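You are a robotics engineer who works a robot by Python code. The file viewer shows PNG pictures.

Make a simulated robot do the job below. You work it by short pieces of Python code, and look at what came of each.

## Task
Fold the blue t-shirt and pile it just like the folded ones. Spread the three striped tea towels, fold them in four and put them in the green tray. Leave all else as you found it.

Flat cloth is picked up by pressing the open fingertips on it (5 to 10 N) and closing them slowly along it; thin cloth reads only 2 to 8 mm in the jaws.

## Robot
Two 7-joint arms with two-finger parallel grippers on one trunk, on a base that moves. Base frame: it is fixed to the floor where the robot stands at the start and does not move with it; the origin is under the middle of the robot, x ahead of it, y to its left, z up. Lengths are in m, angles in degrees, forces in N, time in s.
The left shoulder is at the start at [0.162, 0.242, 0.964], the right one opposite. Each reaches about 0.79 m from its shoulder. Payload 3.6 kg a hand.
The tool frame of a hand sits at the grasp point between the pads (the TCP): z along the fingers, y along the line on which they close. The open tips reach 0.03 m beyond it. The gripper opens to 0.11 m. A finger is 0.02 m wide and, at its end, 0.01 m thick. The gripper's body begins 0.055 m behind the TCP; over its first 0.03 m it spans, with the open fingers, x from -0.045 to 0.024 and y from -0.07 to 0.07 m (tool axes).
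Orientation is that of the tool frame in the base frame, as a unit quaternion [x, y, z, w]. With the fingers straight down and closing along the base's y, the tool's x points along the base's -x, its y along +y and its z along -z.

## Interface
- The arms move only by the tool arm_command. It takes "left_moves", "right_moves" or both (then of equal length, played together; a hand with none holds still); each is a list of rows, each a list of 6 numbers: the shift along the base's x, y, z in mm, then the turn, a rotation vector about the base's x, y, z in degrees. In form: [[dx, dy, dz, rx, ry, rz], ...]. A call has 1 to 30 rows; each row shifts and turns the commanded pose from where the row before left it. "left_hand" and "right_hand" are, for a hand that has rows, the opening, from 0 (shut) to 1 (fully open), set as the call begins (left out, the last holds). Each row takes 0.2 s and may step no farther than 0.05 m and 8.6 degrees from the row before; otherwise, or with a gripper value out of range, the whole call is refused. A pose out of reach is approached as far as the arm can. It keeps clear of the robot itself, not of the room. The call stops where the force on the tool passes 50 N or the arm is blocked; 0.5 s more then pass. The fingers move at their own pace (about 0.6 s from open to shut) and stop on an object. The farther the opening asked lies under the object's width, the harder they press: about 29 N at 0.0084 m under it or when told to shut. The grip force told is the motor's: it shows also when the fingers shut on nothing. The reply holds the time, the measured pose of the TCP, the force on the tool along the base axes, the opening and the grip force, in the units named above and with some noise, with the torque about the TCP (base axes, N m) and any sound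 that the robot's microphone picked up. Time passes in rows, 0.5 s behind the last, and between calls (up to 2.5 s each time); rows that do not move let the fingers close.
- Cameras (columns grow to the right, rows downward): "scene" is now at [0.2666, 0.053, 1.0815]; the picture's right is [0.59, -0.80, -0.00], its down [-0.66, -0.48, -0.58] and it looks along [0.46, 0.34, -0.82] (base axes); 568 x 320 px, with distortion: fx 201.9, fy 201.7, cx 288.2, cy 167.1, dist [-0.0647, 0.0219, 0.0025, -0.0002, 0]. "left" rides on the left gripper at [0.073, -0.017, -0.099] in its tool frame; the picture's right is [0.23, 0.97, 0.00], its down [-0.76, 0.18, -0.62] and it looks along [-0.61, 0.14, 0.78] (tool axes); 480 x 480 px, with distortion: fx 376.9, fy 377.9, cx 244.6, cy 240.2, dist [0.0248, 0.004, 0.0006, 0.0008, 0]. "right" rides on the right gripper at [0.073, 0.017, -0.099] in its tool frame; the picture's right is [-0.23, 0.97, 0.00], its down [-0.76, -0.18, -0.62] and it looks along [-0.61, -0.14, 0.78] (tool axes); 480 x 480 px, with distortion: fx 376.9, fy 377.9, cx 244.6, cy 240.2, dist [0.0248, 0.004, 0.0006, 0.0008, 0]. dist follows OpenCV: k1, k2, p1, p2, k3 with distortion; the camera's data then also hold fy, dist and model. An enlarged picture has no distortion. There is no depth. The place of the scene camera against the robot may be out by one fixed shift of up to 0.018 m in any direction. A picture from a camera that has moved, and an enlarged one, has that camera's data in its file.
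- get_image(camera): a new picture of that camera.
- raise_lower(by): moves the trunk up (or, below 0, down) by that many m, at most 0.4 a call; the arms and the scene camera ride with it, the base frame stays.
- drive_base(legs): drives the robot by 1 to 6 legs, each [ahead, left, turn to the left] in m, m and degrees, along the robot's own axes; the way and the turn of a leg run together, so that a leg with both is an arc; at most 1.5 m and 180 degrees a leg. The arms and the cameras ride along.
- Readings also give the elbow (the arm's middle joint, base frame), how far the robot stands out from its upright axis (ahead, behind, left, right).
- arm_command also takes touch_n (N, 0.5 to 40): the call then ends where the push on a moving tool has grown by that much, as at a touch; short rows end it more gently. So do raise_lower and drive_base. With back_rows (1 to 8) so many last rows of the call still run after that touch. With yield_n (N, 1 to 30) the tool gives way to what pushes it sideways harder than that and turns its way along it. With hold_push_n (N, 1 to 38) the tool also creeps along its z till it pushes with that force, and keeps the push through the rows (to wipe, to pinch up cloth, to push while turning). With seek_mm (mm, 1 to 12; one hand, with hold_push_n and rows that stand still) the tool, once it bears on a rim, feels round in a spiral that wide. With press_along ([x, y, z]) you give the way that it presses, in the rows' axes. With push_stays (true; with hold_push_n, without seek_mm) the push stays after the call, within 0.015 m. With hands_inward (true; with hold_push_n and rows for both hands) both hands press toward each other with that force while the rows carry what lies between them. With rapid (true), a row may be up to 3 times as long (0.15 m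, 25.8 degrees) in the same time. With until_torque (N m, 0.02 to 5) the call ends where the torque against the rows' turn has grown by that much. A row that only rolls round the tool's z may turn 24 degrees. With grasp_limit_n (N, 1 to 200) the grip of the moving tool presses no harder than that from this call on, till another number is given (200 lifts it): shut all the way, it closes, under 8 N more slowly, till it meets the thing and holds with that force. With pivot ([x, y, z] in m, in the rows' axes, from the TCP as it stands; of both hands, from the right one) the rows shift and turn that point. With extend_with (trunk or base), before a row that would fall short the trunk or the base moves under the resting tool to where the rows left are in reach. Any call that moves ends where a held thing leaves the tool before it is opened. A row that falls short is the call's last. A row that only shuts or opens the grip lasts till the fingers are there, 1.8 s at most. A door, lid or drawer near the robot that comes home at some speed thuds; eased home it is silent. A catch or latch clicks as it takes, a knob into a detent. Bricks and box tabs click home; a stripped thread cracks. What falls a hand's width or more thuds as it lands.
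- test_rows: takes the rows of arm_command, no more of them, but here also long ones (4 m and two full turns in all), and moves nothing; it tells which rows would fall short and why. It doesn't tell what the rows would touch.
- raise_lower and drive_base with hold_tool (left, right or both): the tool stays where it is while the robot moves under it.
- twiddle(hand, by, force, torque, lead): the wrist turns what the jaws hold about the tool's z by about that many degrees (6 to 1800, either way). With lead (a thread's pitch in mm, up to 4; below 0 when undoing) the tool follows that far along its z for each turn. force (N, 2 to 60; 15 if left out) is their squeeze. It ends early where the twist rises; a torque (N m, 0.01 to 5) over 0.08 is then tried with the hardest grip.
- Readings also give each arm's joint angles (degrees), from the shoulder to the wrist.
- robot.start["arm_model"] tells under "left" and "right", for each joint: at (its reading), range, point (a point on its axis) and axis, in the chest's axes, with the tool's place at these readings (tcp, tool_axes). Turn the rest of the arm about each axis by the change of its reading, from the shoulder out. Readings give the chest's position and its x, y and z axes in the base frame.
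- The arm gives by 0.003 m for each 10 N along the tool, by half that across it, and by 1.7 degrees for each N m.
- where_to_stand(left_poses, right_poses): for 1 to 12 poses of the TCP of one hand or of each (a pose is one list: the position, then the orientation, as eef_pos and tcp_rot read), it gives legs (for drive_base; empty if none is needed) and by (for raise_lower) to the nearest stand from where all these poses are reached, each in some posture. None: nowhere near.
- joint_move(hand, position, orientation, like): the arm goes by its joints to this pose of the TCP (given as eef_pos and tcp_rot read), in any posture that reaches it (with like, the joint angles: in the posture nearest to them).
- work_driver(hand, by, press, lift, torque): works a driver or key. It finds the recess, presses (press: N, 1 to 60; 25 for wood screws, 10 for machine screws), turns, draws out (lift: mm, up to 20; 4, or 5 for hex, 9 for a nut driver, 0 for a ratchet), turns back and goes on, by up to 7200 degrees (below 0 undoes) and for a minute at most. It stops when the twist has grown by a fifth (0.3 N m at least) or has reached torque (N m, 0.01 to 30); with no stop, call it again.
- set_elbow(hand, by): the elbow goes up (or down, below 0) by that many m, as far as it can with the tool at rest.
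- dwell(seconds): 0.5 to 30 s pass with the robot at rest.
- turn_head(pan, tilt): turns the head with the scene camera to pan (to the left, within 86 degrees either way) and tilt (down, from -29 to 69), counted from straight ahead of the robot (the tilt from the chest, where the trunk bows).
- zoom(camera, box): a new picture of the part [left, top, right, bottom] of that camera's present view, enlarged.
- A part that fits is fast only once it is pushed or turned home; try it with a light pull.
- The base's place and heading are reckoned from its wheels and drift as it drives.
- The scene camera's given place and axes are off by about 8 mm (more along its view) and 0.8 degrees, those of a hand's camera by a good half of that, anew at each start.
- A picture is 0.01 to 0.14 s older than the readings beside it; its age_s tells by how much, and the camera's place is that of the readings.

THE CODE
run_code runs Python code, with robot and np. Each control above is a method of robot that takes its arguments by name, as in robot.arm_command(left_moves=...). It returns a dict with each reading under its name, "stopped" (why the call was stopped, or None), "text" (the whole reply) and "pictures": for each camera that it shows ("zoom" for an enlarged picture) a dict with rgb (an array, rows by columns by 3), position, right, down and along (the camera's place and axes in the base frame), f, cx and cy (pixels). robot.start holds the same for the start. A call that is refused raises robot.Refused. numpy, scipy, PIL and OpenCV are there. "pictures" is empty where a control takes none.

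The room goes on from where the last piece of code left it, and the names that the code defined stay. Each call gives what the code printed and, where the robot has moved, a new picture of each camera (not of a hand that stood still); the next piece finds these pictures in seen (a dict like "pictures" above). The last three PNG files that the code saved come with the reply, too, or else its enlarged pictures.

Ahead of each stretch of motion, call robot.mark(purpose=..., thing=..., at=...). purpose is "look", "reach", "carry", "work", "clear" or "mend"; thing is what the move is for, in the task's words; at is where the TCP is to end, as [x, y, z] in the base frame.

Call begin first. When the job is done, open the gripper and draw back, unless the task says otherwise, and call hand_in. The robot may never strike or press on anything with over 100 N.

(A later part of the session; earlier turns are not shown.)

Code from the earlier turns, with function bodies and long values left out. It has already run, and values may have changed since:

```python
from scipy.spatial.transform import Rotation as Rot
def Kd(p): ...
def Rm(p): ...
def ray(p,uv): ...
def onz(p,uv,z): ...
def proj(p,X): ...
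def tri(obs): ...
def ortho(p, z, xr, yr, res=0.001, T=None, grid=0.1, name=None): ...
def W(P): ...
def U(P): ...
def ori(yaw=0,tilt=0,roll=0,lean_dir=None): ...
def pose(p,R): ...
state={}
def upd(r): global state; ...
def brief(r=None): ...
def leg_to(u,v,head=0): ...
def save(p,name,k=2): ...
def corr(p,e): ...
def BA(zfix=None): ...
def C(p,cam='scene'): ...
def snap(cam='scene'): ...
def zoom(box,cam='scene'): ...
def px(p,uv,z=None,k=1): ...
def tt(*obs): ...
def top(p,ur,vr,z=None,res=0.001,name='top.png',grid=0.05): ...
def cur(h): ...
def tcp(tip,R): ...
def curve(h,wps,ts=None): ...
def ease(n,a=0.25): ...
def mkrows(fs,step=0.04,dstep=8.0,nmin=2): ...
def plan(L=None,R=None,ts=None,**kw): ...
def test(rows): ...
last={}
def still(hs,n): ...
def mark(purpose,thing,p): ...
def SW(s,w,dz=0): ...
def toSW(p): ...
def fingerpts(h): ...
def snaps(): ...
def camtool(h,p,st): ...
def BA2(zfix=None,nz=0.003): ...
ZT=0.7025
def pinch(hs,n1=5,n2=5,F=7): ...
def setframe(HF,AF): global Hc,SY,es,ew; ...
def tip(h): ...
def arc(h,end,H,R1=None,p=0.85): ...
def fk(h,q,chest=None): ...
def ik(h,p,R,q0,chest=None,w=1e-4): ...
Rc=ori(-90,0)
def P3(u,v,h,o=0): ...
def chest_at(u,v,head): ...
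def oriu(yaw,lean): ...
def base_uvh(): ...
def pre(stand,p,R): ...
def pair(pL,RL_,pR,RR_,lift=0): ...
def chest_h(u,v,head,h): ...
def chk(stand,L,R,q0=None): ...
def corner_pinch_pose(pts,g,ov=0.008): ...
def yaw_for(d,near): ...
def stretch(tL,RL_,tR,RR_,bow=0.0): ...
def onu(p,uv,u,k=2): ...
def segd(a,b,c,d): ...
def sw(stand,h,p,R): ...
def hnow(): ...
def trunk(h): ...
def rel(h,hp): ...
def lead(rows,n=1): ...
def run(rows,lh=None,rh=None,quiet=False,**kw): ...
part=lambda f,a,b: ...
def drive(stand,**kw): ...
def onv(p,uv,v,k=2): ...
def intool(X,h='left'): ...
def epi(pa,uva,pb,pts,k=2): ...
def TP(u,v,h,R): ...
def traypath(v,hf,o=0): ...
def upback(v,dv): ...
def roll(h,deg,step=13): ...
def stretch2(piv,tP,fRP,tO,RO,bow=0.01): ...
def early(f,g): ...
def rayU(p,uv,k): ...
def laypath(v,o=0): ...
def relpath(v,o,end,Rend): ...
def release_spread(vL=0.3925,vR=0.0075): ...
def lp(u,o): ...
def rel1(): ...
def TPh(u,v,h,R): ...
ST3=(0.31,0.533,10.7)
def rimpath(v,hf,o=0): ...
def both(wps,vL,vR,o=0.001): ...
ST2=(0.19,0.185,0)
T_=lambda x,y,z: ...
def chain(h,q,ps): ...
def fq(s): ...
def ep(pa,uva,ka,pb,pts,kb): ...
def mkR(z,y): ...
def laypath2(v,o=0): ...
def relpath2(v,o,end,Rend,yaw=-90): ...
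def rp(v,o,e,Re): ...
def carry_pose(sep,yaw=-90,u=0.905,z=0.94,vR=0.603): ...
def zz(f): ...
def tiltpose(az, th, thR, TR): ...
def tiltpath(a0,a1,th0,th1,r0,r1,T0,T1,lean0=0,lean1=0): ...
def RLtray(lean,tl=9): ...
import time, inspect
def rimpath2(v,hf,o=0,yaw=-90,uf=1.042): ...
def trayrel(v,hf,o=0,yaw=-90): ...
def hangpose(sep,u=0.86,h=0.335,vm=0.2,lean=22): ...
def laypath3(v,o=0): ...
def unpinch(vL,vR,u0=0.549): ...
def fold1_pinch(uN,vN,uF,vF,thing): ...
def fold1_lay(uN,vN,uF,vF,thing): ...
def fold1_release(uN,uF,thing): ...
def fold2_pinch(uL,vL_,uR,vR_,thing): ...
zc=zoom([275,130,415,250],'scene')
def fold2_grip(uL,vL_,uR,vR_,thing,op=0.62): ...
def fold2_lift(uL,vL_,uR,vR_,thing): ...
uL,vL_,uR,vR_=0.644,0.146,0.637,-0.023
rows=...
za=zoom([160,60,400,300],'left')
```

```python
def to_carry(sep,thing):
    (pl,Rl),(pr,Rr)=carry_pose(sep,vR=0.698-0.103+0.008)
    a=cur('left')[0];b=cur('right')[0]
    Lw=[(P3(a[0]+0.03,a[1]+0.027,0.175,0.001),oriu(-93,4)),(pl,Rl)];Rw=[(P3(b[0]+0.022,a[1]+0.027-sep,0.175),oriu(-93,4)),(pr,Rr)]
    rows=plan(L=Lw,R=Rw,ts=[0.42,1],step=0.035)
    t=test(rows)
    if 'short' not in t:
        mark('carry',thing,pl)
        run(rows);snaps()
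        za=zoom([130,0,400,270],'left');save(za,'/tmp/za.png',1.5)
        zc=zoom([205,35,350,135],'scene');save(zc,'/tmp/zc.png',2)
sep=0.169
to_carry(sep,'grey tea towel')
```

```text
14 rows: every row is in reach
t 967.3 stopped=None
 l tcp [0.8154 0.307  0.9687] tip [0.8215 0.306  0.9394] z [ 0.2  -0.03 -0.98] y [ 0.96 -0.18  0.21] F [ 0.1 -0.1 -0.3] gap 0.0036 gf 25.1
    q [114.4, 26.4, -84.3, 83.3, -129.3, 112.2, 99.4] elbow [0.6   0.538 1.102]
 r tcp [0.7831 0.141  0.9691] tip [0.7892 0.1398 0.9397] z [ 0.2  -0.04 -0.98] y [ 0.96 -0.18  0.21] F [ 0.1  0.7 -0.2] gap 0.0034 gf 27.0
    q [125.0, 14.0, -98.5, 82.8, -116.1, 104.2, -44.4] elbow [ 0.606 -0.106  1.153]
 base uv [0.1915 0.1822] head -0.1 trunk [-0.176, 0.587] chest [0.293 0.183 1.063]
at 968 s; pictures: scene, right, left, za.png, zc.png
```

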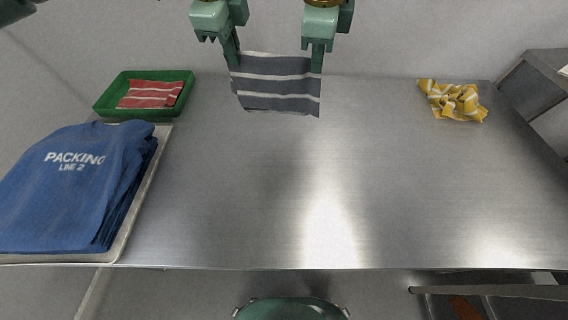

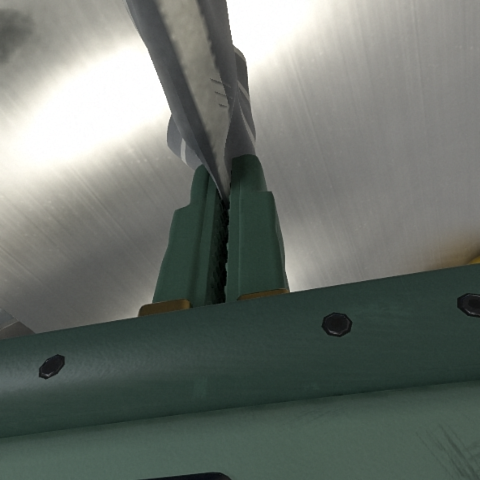

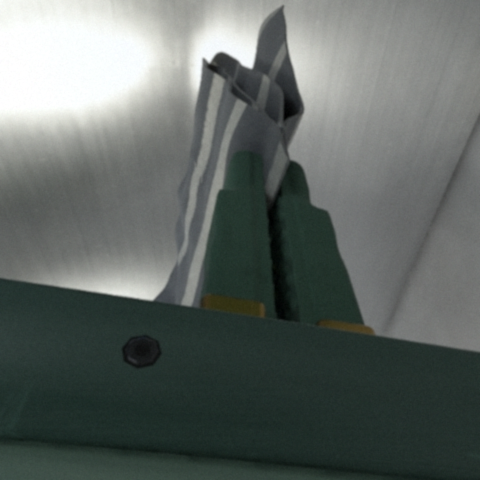

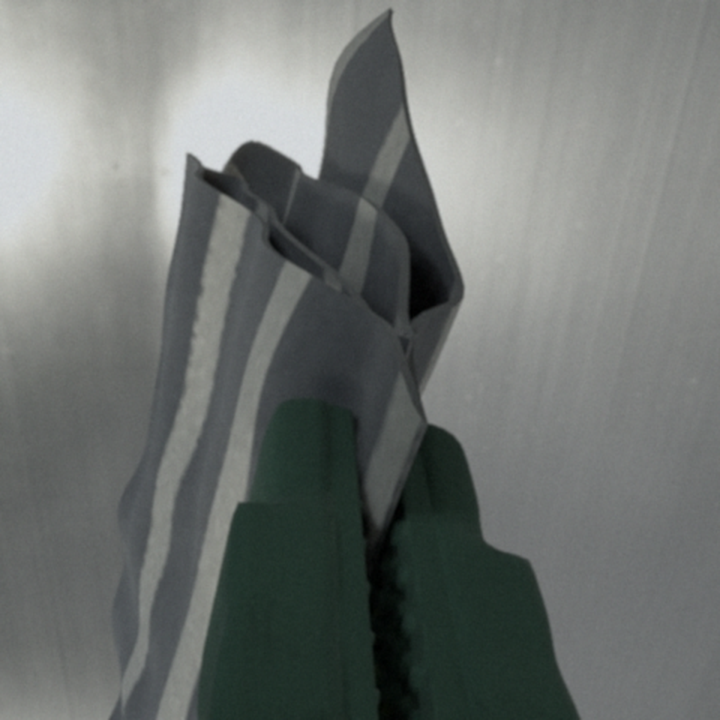

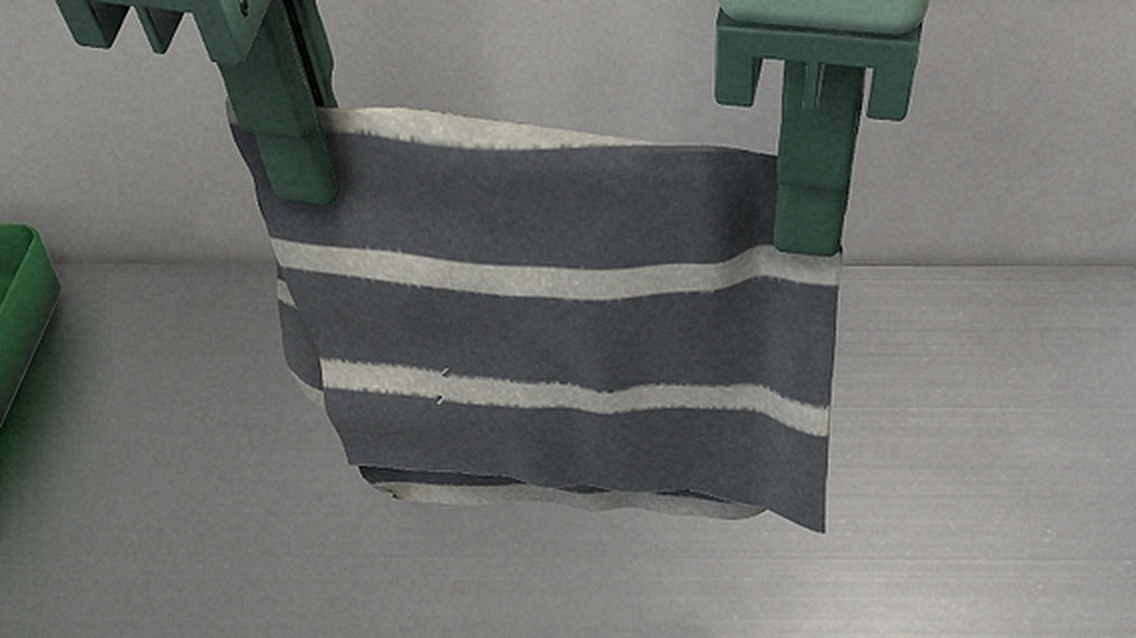

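```python
tl=tip('left');Rl_=cur('left')[1]
for nm,uv in [('outer far corner',(391,10)),('outer near corner',(188,154)),('inner far',(250,142)),('outer far hem',(325,100))]:
    out=[]
    for dz in (0.10,0.115,0.13):
        X=px(za,uv,tl[2]-dz,1.5);d=Rot.from_euler('z',10.7,degrees=True).apply(X-tl);out.append(d.round(3))
    print(nm,out)
print(tt((za,(188,154),1.5),(zc,(350,463),2)),tt((za,(391,10),1.5),(zc,(322,402),2)),tt((za,(250,142),1.5),(zc,(360,470),2)),tl)
```

```text
outer far corner [array([-0.174, -0.128, -0.1  ]), array([-0.171, -0.13 , -0.115]), array([-0.168, -0.133, -0.13 ])]
outer near corner [array([-0.172, -0.125, -0.1  ]), array([-0.171, -0.13 , -0.115]), array([-0.17 , -0.135, -0.13 ])]
inner far [array([-0.173, -0.126, -0.1  ]), array([-0.171, -0.13 , -0.115]), array([-0.169, -0.135, -0.13 ])]
outer far hem [array([-0.174, -0.127, -0.1  ]), array([-0.171, -0.13 , -0.115]), array([-0.169, -0.134, -0.13 ])]
(array([0.6227, 0.1314, 0.5606]), array([0.0172, 0.0172])) (array([0.6773, 0.1508, 0.4953]), array([0.0068, 0.0068])) (array([0.638 , 0.1199, 0.5048]), array([0.019, 0.019])) [0.8215 0.306  0.9394]
at 968 s; pictures: none, as the robot has not moved
```

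```python
za=zoom([130,0,400,270],'left');zc=zoom([205,35,350,135],'scene')
Rq=Rot.from_euler('z',10.7,degrees=True)
for nm,uv in [('outer far corner',(391,10)),('outer near corner',(188,154)),('inner far',(250,142)),('outer far hem',(325,100))]:
    print(nm,[Rq.apply(px(za,uv,tl[2]-dz,1.5)-tl).round(3) for dz in (0.10,0.115,0.13)])
for a,b in [((188,154),(350,463)),((391,10),(322,402)),((250,142),(360,470))]:
    X,r=tt((za,a,1.5),(zc,b,2));print(Rq.apply(X-tl).round(3),r)
save(zc,'/tmp/zc.png',1)
```

```text
outer far corner [array([ 0.021,  0.045, -0.1  ]), array([ 0.025,  0.043, -0.115]), array([ 0.03 ,  0.042, -0.13 ])]
outer near corner [array([-0.013,  0.013, -0.1  ]), array([-0.011,  0.009, -0.115]), array([-0.009,  0.006, -0.13 ])]
inner far [array([-0.002,  0.017, -0.1  ]), array([ 0.001,  0.014, -0.115]), array([ 0.005,  0.011, -0.13 ])]
outer far hem [array([ 0.012,  0.027, -0.1  ]), array([ 0.016,  0.025, -0.115]), array([ 0.02 ,  0.022, -0.13 ])]
[-0.009  0.007 -0.12 ] [0.0013 0.0013]
[ 0.033  0.039 -0.129] [0.0044 0.0044]
[ 0.006  0.01  -0.136] [0.0003 0.0003]
at 969 s; pictures: zc.png
```

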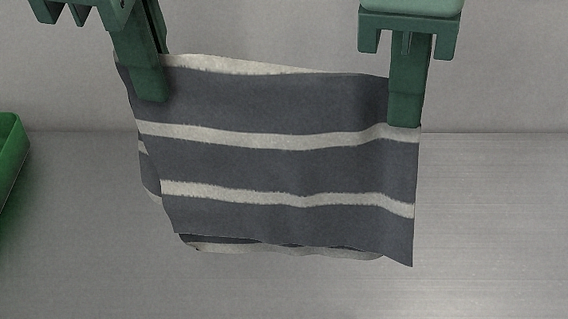

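```python
mark('carry','grey tea towel',TP(0.905,0.772,0.94-ZT,oriu(-90,12))[0])
drive(ST3);brief();snaps()
top(last['scene'],(0.82,1.16),(0.5,0.9),z=0.742,res=0.0005,name='/tmp/top.png')
```

```text
drive [ 0.307  0.532 10.9  ] None
t 971.8 stopped=None
 l tcp [0.8975 0.7702 0.9685] tip [0.9038 0.7703 0.9392] z [ 0.21  0.   -0.98] y [ 0.98 -0.    0.21] F [ 0.4  0.2 -0.5] gap 0.0036 gf 25.5
    q [114.4, 26.4, -84.3, 83.3, -129.3, 112.2, 99.4] elbow [0.643 0.957 1.102]
 r tcp [0.8969 0.6014 0.9687] tip [0.9031 0.6013 0.9394] z [ 0.21 -0.   -0.98] y [0.98 0.   0.21] F [ 0.1  0.8 -0.1] gap 0.0034 gf 27.1
    q [125.0, 14.0, -98.5, 82.7, -116.1, 104.2, -44.4] elbow [0.769 0.325 1.153]
 base uv [0.307  0.5317] head 10.9 trunk [-0.176, 0.587] chest [0.407 0.552 1.063]
at 972 s; pictures: scene, right, left, top.png
```

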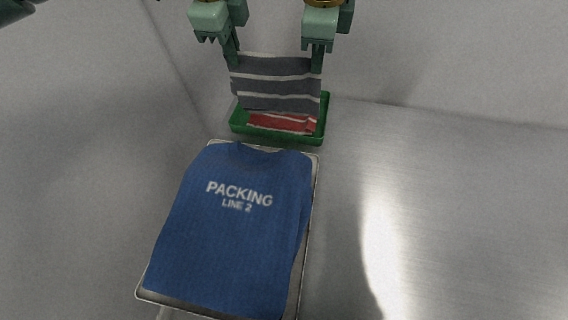

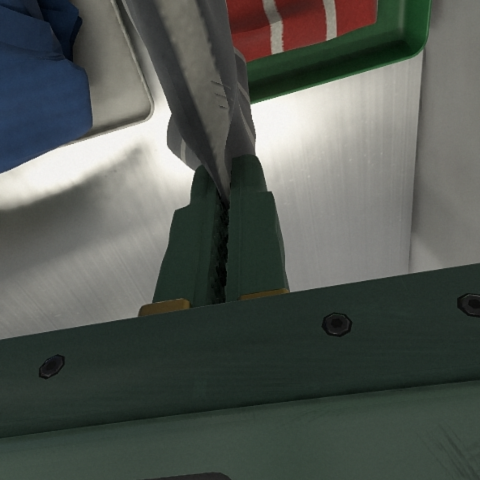

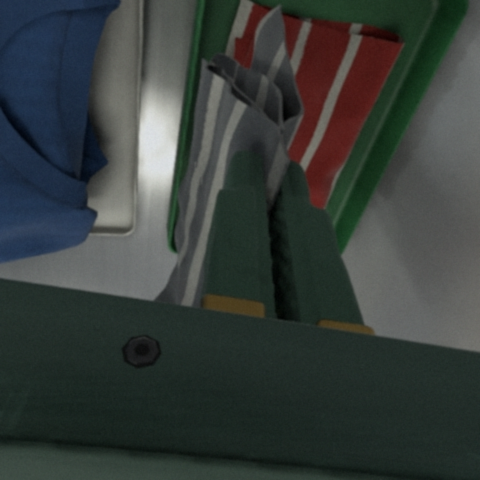

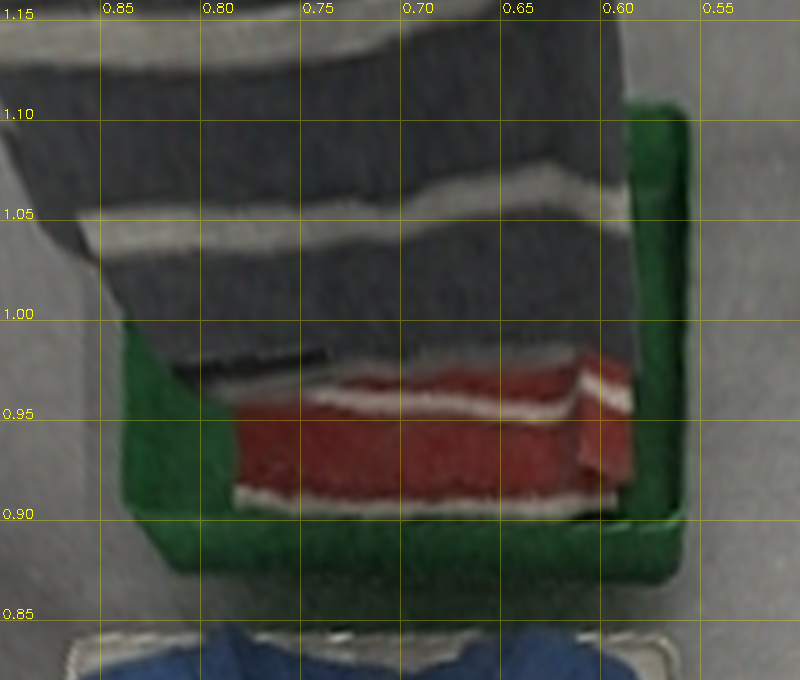

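```python
def dip(v,o=0): return [TP(0.878,v,0.19+o,oriu(-90,8)),TP(0.869,v,0.15+o,oriu(-90,6)),TP(0.878,v,0.133+o,oriu(-90,7)),TP(0.93,v,0.112+o,oriu(-90,16))]
Lw=dip(0.771,0.001);Rw=dip(0.602)
rows=plan(L=Lw,R=Rw,step=0.02)
t=test(rows)
if 'short' not in t:
    mark('carry','grey tea towel',TP(1.042,0.771,0.04,oriu(-90,30))[0])
    run(rows);snaps()
    zc=zoom([215,75,345,160],'scene');save(zc,'/tmp/zc.png',2)
    za=zoom([60,0,360,300],'left');save(za,'/tmp/za.png',1.5)
```

```text
11 rows: every row is in reach
t 975.2 stopped=None
 l tcp [0.9211 0.7697 0.8442] tip [0.9294 0.7697 0.8154] z [ 0.28 -0.   -0.96] y [ 0.96 -0.    0.28] F [ 0.   0.1 -0.4] gap 0.0036 gf 24.9
    q [99.2, 26.1, -84.7, 82.7, -137.2, 96.1, 107.1] elbow [0.645 0.955 1.024]
 r tcp [0.9216 0.6004 0.8427] tip [0.9299 0.6005 0.8139] z [ 0.28  0.   -0.96] y [ 0.96 -0.    0.28] F [-0.1  0.7 -0.1] gap 0.0034 gf 26.9
    q [111.6, 13.7, -103.5, 82.5, -125.8, 90.1, -34.7] elbow [0.782 0.329 1.08 ]
 base uv [0.3069 0.5313] head 10.9 trunk [-0.176, 0.587] chest [0.407 0.551 1.063]
at 975 s; pictures: scene, right, left, zc.png, za.png
```

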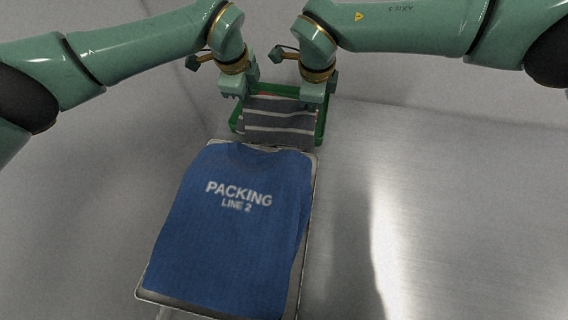

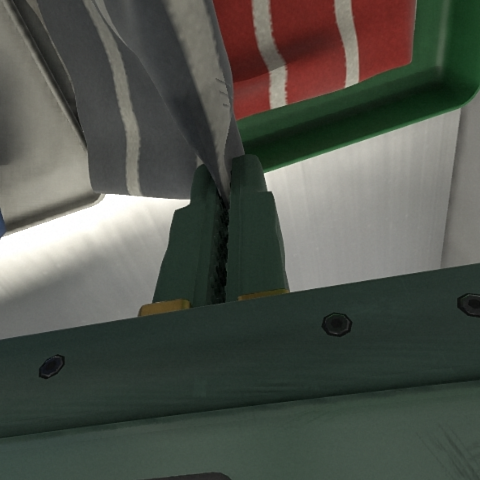

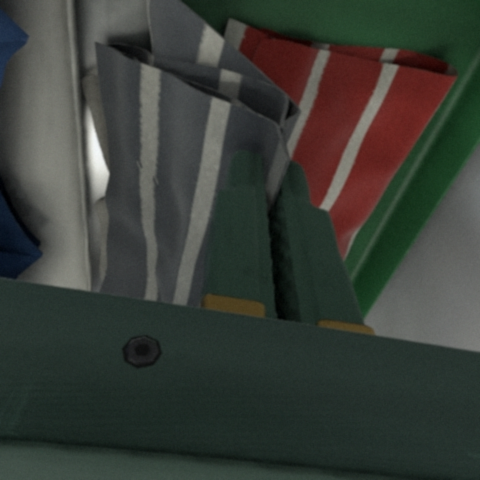

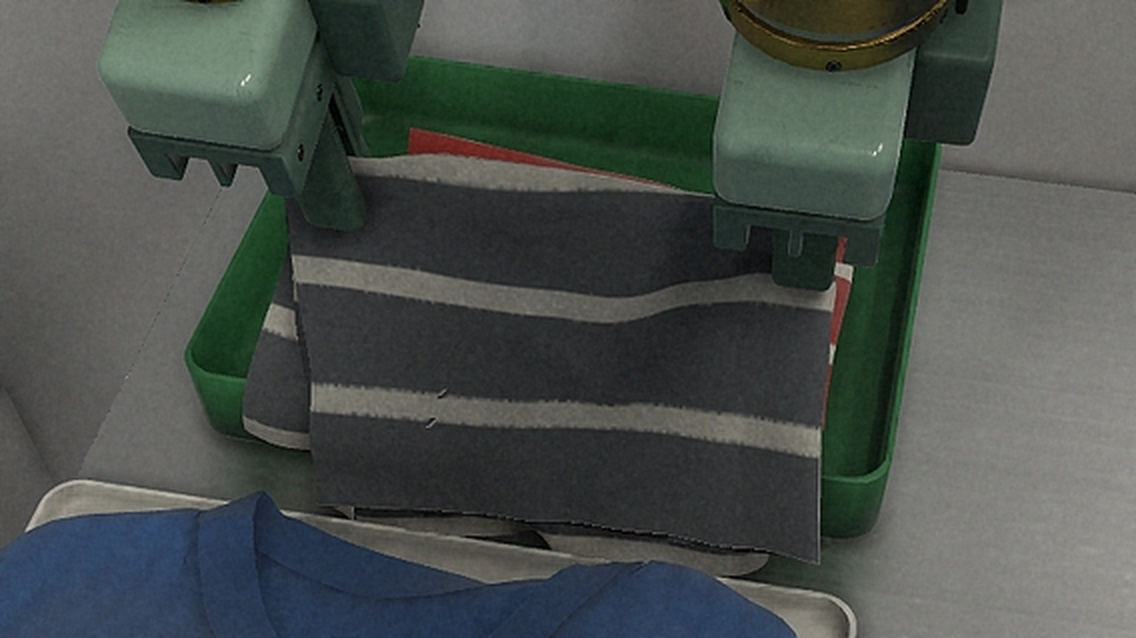

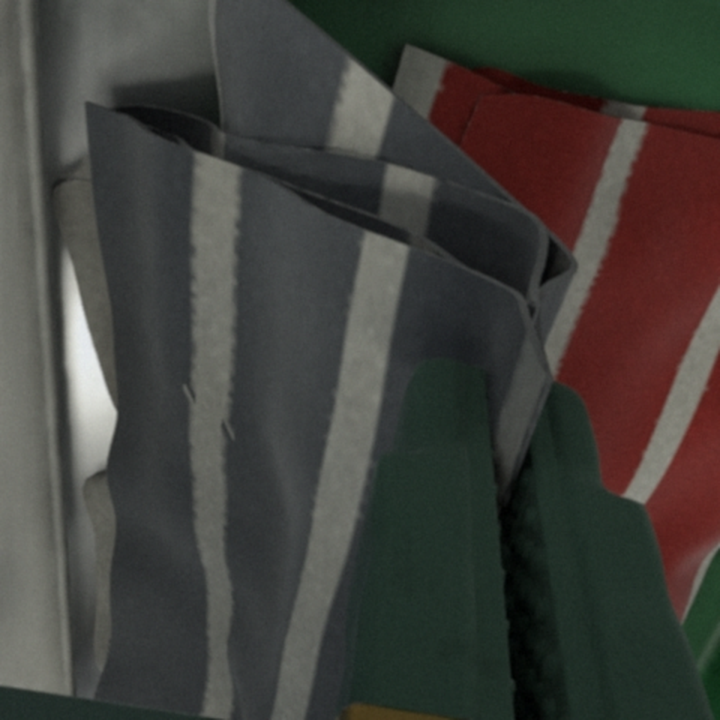

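```python
hf=0.02
def fin(v,hf,o=0,uf=1.042): return [TP(0.98,v,0.085+o,oriu(-90,23)),TP(uf-0.016,v,hf+0.036+o,oriu(-90,28)),TP(uf,v,hf+0.018+o,oriu(-90,30))]
Lw=fin(0.771,hf,0.001);Rw=fin(0.602,hf)
rows=plan(L=Lw,R=Rw,step=0.02)
t=test(rows)
if 'short' not in t:
    run(rows);snaps()
    zc=zoom([215,70,345,155],'scene');save(zc,'/tmp/zc.png',2)
    top(zc,(0.87,1.14),(0.53,0.87),z=0.728,res=0.0004,name='/tmp/top.png')
```

```text
9 rows: every row is in reach
t 977.5 stopped=None
 l tcp [1.0274 0.7703 0.7683] tip [1.0423 0.7704 0.7423] z [ 0.5   0.   -0.87] y [ 0.87 -0.    0.5 ] F [ 0.4 -0.1 -0.2] gap 0.0036 gf 24.9
    q [89.0, 11.6, -79.7, 51.3, -142.6, 69.2, 104.5] elbow [0.667 0.881 0.97 ]
 r tcp [1.0267 0.602  0.7669] tip [1.0416 0.602  0.7409] z [ 0.5  -0.   -0.87] y [0.87 0.   0.5 ] F [-0.   0.3 -0.1] gap 0.0034 gf 27.3
    q [100.3, 5.4, -106.6, 56.4, -135.4, 71.7, -35.8] elbow [0.776 0.373 1.017]
 base uv [0.3069 0.5313] head 10.9 trunk [-0.176, 0.587] chest [0.407 0.551 1.063]
at 977 s; pictures: scene, right, left, zc.png, top.png
```

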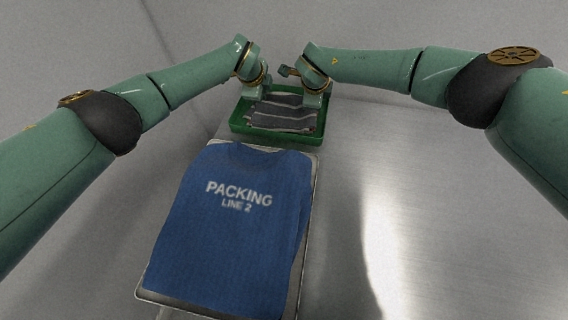

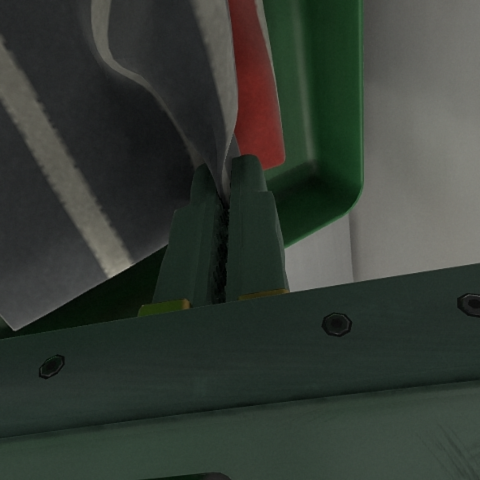

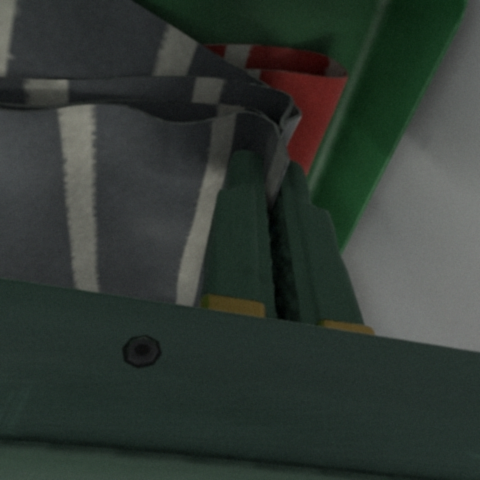

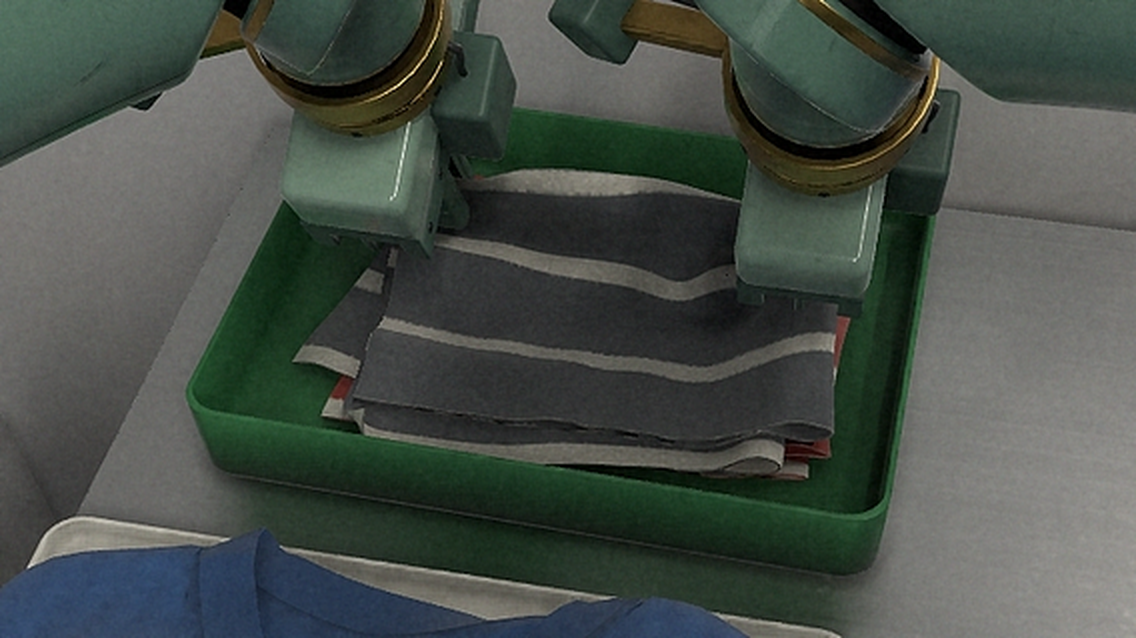

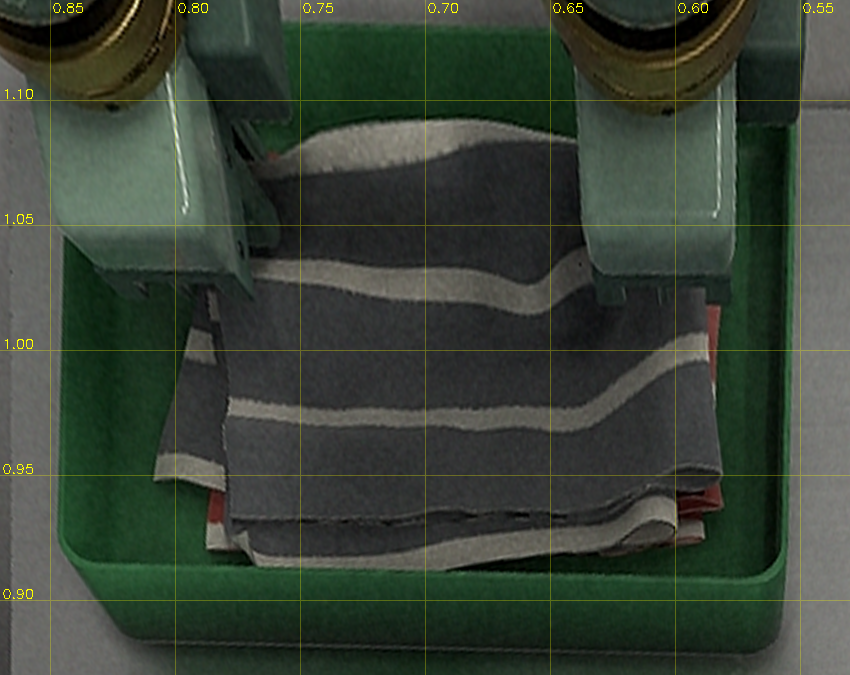

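```python
print(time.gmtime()[3:5])
zd=zoom([238,108,286,135],'scene');save(zd,'/tmp/zd.png',2)
ze=zoom([0,0,200,200],'left');save(ze,'/tmp/ze.png',1.5)
```

```text
(21, 58)
at 977 s; pictures: zd.png, ze.png
```

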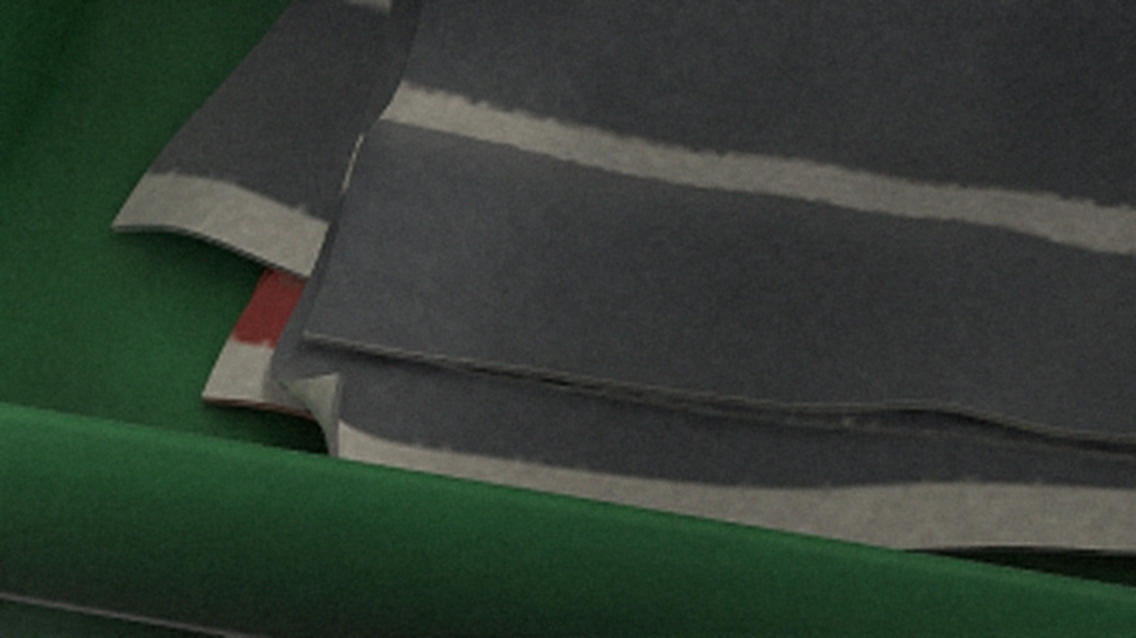

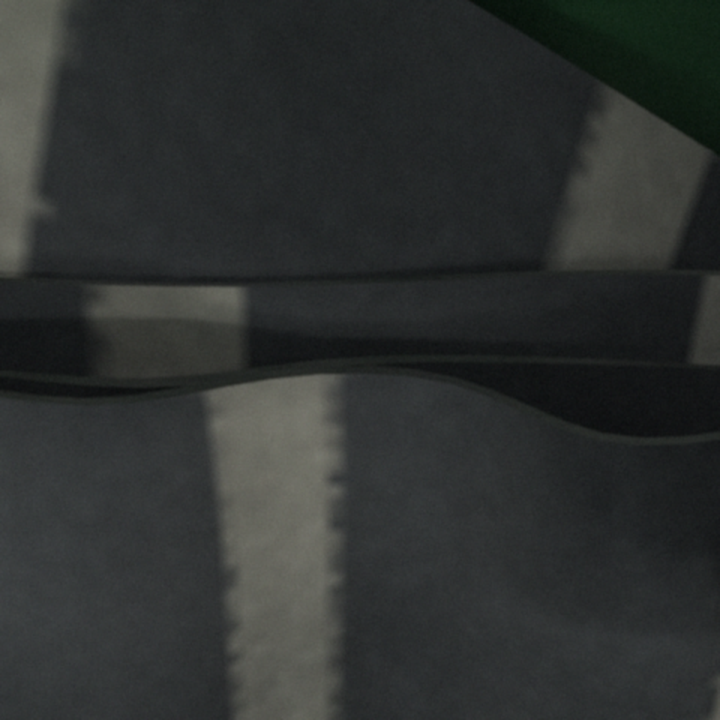

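```python
def up(v,o=0): return [TP(1.03,v,0.065+o,oriu(-90,28)),TP(0.975,v,0.15+o,oriu(-90,20)),TP(0.915,v,0.237+o,oriu(-90,12))]
Lw=up(0.771,0.001);Rw=up(0.602)
rows=plan(L=Lw,R=Rw,step=0.03)
t=test(rows)
if 'short' not in t:
    mark('mend','grey tea towel',Lw[-1][0])
    run(rows,quiet=True);snaps()
    zc=zoom([215,70,345,155],'scene');save(zc,'/tmp/zc.png',1.5)
    drive(ST2);brief();snaps()
```

```text
10 rows: every row is in reach
drive [ 0.181  0.191 -0.3  ] None
t 982.9 stopped=None
 l tcp [0.82   0.3132 0.969 ] tip [0.8262 0.312  0.9397] z [ 0.21 -0.04 -0.98] y [ 0.96 -0.18  0.21] F [ 0.2 -0.1 -0.7] gap 0.0036 gf 25.4
    q [114.1, 25.2, -83.9, 79.8, -129.7, 112.1, 97.5] elbow [0.595 0.537 1.101]
 r tcp [0.7883 0.1471 0.9684] tip [0.7945 0.1459 0.9391] z [ 0.21 -0.04 -0.98] y [ 0.96 -0.18  0.21] F [ 0.1  0.7 -0.5] gap 0.0034 gf 26.6
    q [124.7, 12.9, -99.0, 79.3, -115.8, 103.7, -46.6] elbow [ 0.6   -0.095  1.151]
 base uv [0.1807 0.1909] head -0.3 trunk [-0.176, 0.587] chest [0.286 0.189 1.062]
at 983 s; pictures: scene, right, left, zc.png
```

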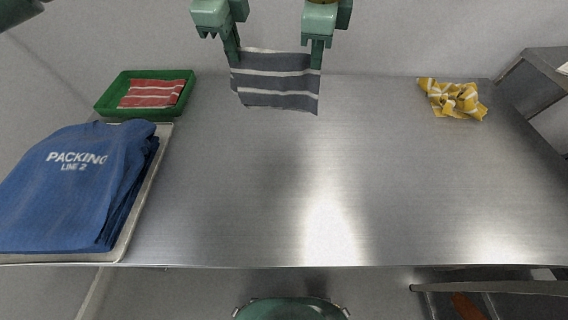

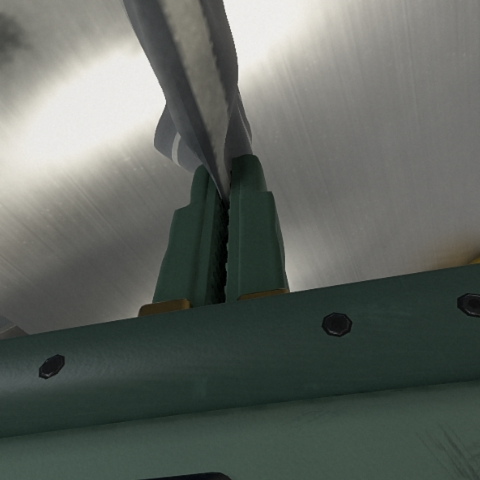

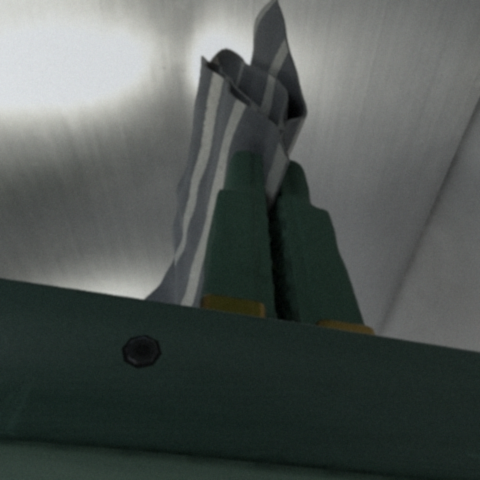

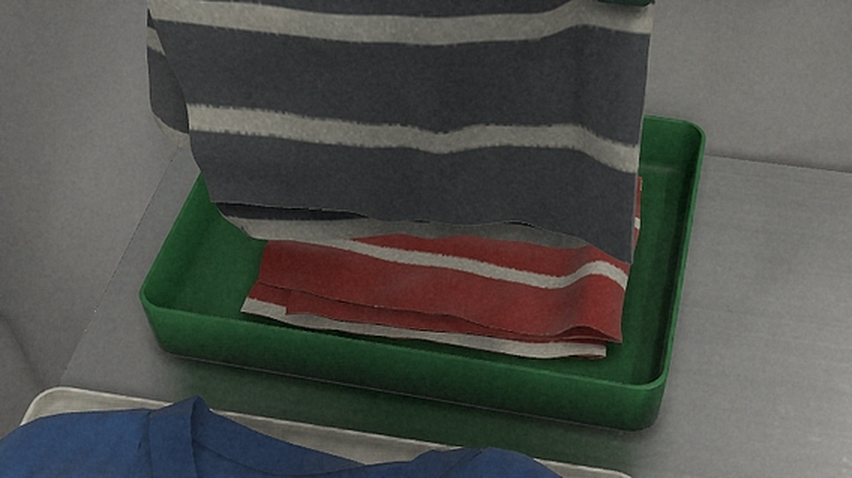

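```python
wp=[(0.775,0.165,10,0.115),(0.725,0.122,7,0.098),(0.635,0.062,0,0.085),(0.57,0.022,-6,0.083)]
Lw=[TP(u+(0.014 if i==0 else 0),v+0.169,h+0.001,oriu(-90,l)) for i,(u,h,l,v) in enumerate(wp)]
Rw=[TP(u,v,h,oriu(-90,l)) for (u,h,l,v) in wp]
rows=plan(L=Lw,R=Rw,step=0.03)
t=test(rows)
if 'short' not in t:
    mark('mend','grey tea towel',Rw[-1][0])
    run(rows,quiet=True)
    Lw=[TP(0.535,0.252,0.02,oriu(-90,-10)),TP(0.53,0.26,0.07,oriu(-92,-10)),TP(0.58,0.37,0.12,oriu(-130,-3)),TP(0.66,0.42,0.12,oriu(-180,0))]
    Rw=[TP(0.535,0.083,0.02,oriu(-90,-10)),TP(0.53,0.083,0.07,oriu(-97,-10)),TP(0.60,0.08,0.11,oriu(-180,-3)),TP(0.68,0.15,0.11,oriu(-270,0))]
    rows=lead(plan(L=Lw,R=Rw,ts=[0.09,0.2,0.6,1.0],step=0.045,dstep=8.5),2)
    t=test(rows)
    if 'short' not in t:
        run(rows,lh=0.35,rh=0.4);snaps()
        z2=zoom([225,150,365,250],'scene')
        top(z2,(0.48,0.78),(0.02,0.36),z=ZT+0.004,res=0.0004,name='/tmp/top.png')
```

```text
15 rows: every row is in reach
35 rows: every row is in reach
t 996.5 stopped=None
 l tcp [0.6598 0.4207 0.8522] tip [0.6597 0.4207 0.8222] z [-0.  0. -1.] y [ 0. -1. -0.] F [ 0.1 -0.  -0.3] gap 0.0385 gf 0.1
    q [108.6, 54.3, -95.6, 118.9, -123.3, 104.3, 31.8] elbow [0.51  0.667 1.063]
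 r tcp [0.6795 0.1502 0.8424] tip [0.6794 0.1502 0.8124] z [-0.  0. -1.] y [-1.   -0.01  0.  ] F [ 0.2  0.4 -0.1] gap 0.0434 gf 0.0
    q [93.3, 18.7, -79.1, 100.8, -143.0, 122.5, 127.4] elbow [ 0.602 -0.126  0.995]
 base uv [0.1809 0.1913] head -0.3 trunk [-0.176, 0.587] chest [0.286 0.189 1.063]
at 997 s; pictures: scene, right, left, top.png
```

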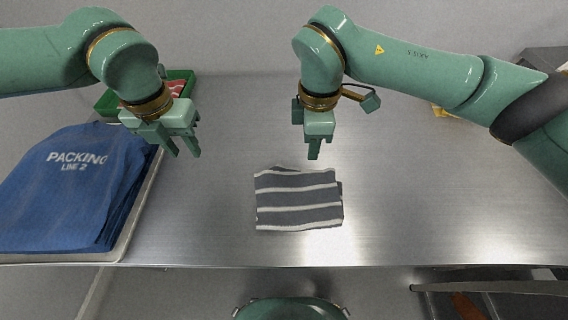

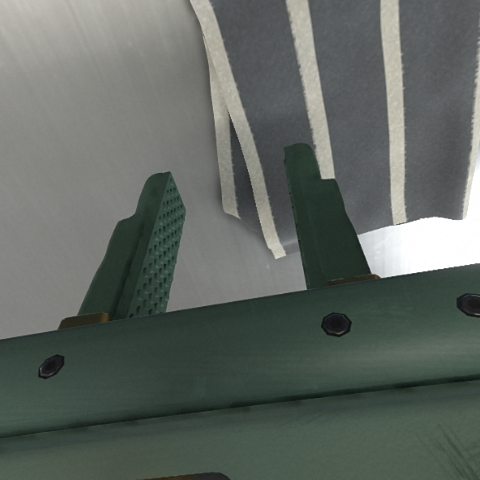

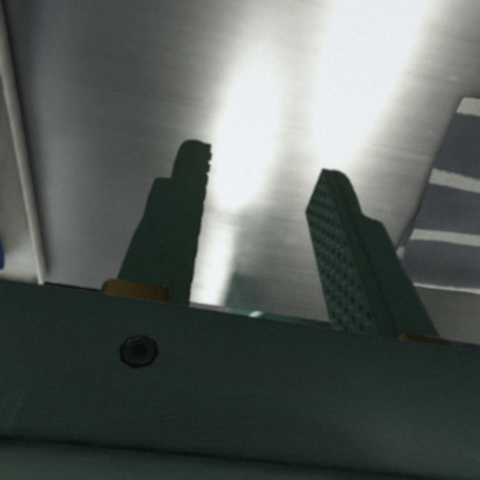

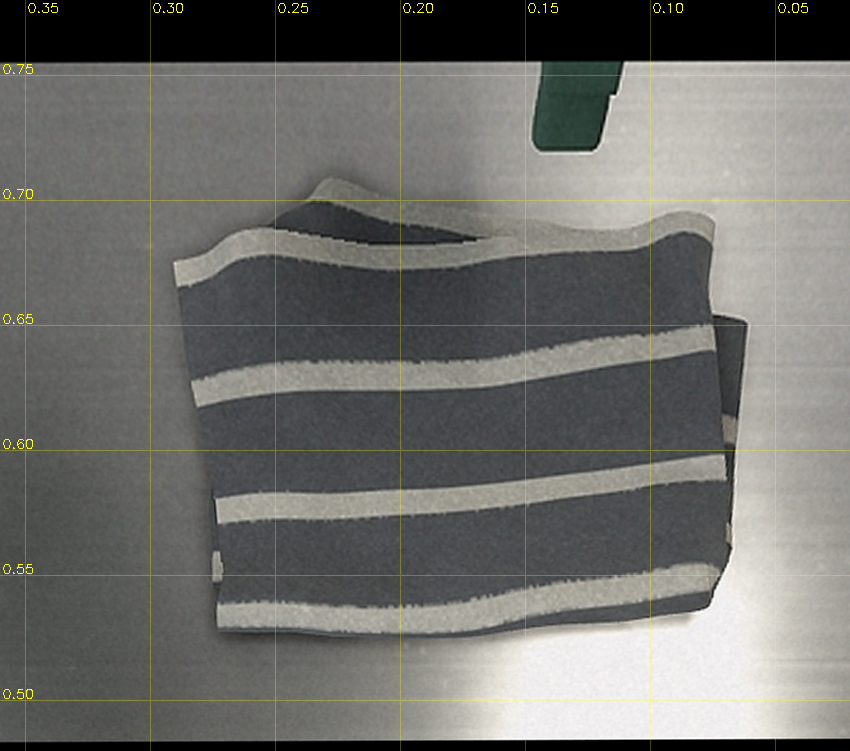

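```python
zr=zoom([190,160,310,280],'right');save(zr,'/tmp/zr.png',1.5)
zs=zoom([245,158,301,190],'scene');save(zs,'/tmp/zs.png',2)
```

```text
at 997 s; pictures: zr.png, zs.png
```

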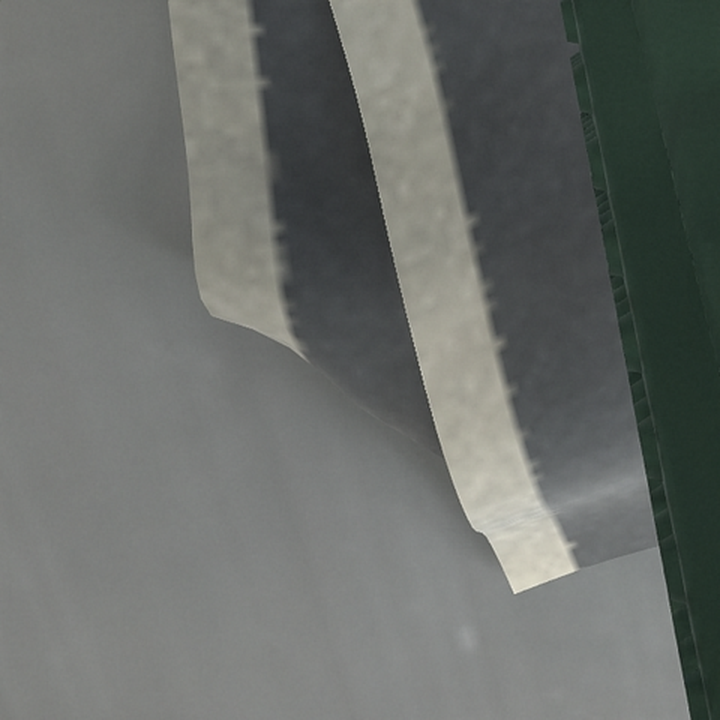

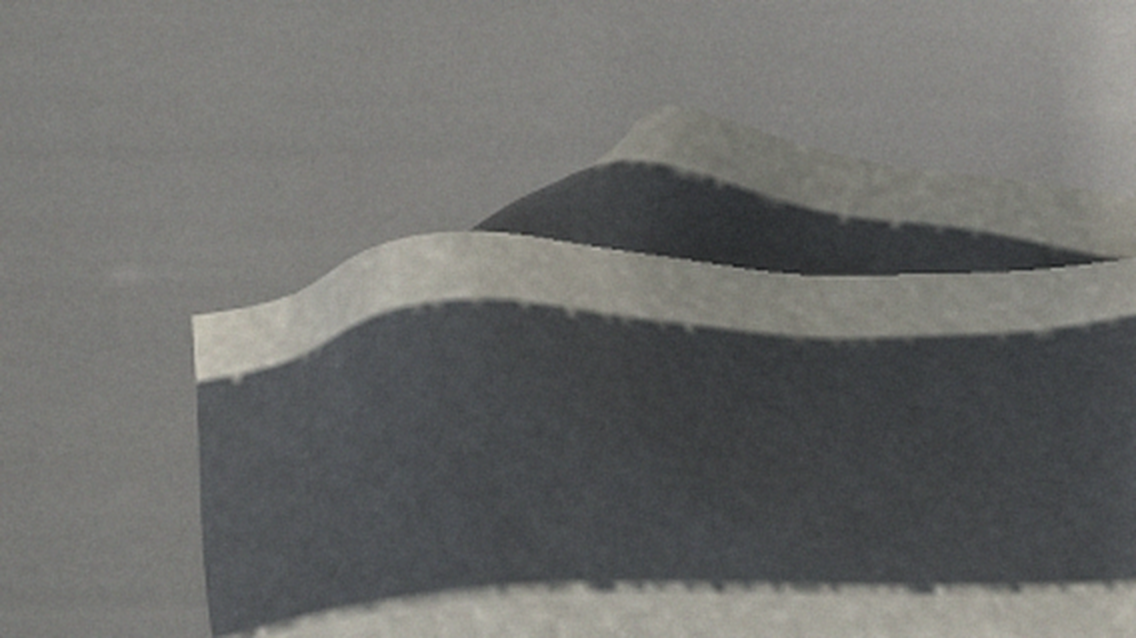

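```python
print(tt((zr,(514,594),1.5),(zs,(192,316),2)))
print(tt((zr,(579,570),1.5),(zs,(196,384),2)))
print(tt((zr,(210,315),1.5),(zs,(668,106),2)))
print(tt((zr,(308,360),1.5),(zs,(595,163),2)))
print(tt((zr,(478,531),1.5),(zs,(430,235),2)))
```

```text
(array([0.6778, 0.2917, 0.7032]), array([0.0007, 0.0007]))
(array([0.6682, 0.2906, 0.7017]), array([0.0008, 0.0008]))
(array([0.7051, 0.2283, 0.7141]), array([0.0012, 0.0012]))
(array([0.6952, 0.2376, 0.7146]), array([0.0008, 0.0008]))
(array([0.6774, 0.258 , 0.727 ]), array([0.0019, 0.0019]))
at 997 s; pictures: none, as the robot has not moved
```

```python
Rr=oriu(-263,0)
rows=plan(R=[TP(0.653,0.265,0.055,Rr),TP(0.649,0.279,0.004,Rr)],step=0.035)
t=test(rows)
if 'short' not in t:
    mark('mend','grey tea towel',TP(0.649,0.279,0.0,Rr)[0])
    run(rows,rh=0.43,quiet=True)
    pinch(['right'],3,5,5)
    if 0.002<state['right_finger_gap']<0.003:
        Rw=[TP(0.64,0.268,0.045,oriu(-256,0)),TP(0.605,0.20,0.095,oriu(-222,0)),TP(0.59,0.12,0.105,oriu(-180,0))]
        rows=plan(R=Rw,step=0.035,dstep=8.4)
        t=test(rows)
        if 'short' not in t:
            run(rows);snaps()
            z2=zoom([225,150,365,250],'scene')
            top(z2,(0.48,0.78),(0.02,0.36),z=ZT+0.004,res=0.0004,name='/tmp/top.png')
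```

```text
8 rows: every row is in reach
push [([0.7, 0.1, 5.3], 0.7335)]
t 1001.8 stopped=None
 l tcp [0.6597 0.4207 0.8522] tip [0.6596 0.4208 0.8222] z [-0.  0. -1.] y [ 0. -1. -0.] F [ 0.   0.1 -0.4] gap 0.0385 gf 0.0
    q [108.7, 54.3, -95.6, 119.0, -123.3, 104.4, 31.8] elbow [0.51  0.667 1.062]
 r tcp [0.6493 0.2794 0.7335] tip [0.6492 0.2794 0.7035] z [-0.  0. -1.] y [-0.99 -0.12  0.  ] F [-0.5  0.2  3.7] gap 0.0023 gf 28.6
    q [85.2, -3.6, -89.8, 80.2, -144.7, 106.4, 133.4] elbow [ 0.593 -0.004  0.945]
 base uv [0.1809 0.1913] head -0.3 trunk [-0.176, 0.587] chest [0.286 0.189 1.062]
13 rows: every row is in reach
t 1004.8 stopped=None
 l tcp [0.6599 0.4208 0.8521] tip [0.6597 0.4208 0.8221] z [-0.  0. -1.] y [ 0. -1. -0.] F [ 0.1  0.2 -0.5] gap 0.0385 gf 0.0
    q [108.7, 54.4, -95.6, 119.0, -123.3, 104.4, 31.8] elbow [0.51  0.667 1.062]
 r tcp [0.5893 0.1193 0.8355] tip [0.5893 0.1195 0.8055] z [ 0.    0.01 -1.  ] y [-0.01 -1.   -0.01] F [-0.2  0.8 -0.3] gap 0.0026 gf 28.4
    q [106.0, 27.3, -95.9, 124.2, -125.6, 102.4, 65.4] elbow [ 0.594 -0.17   1.052]
 base uv [0.1809 0.1913] head -0.3 trunk [-0.175, 0.588] chest [0.286 0.189 1.062]
at 1005 s; pictures: scene, right, top.png
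```

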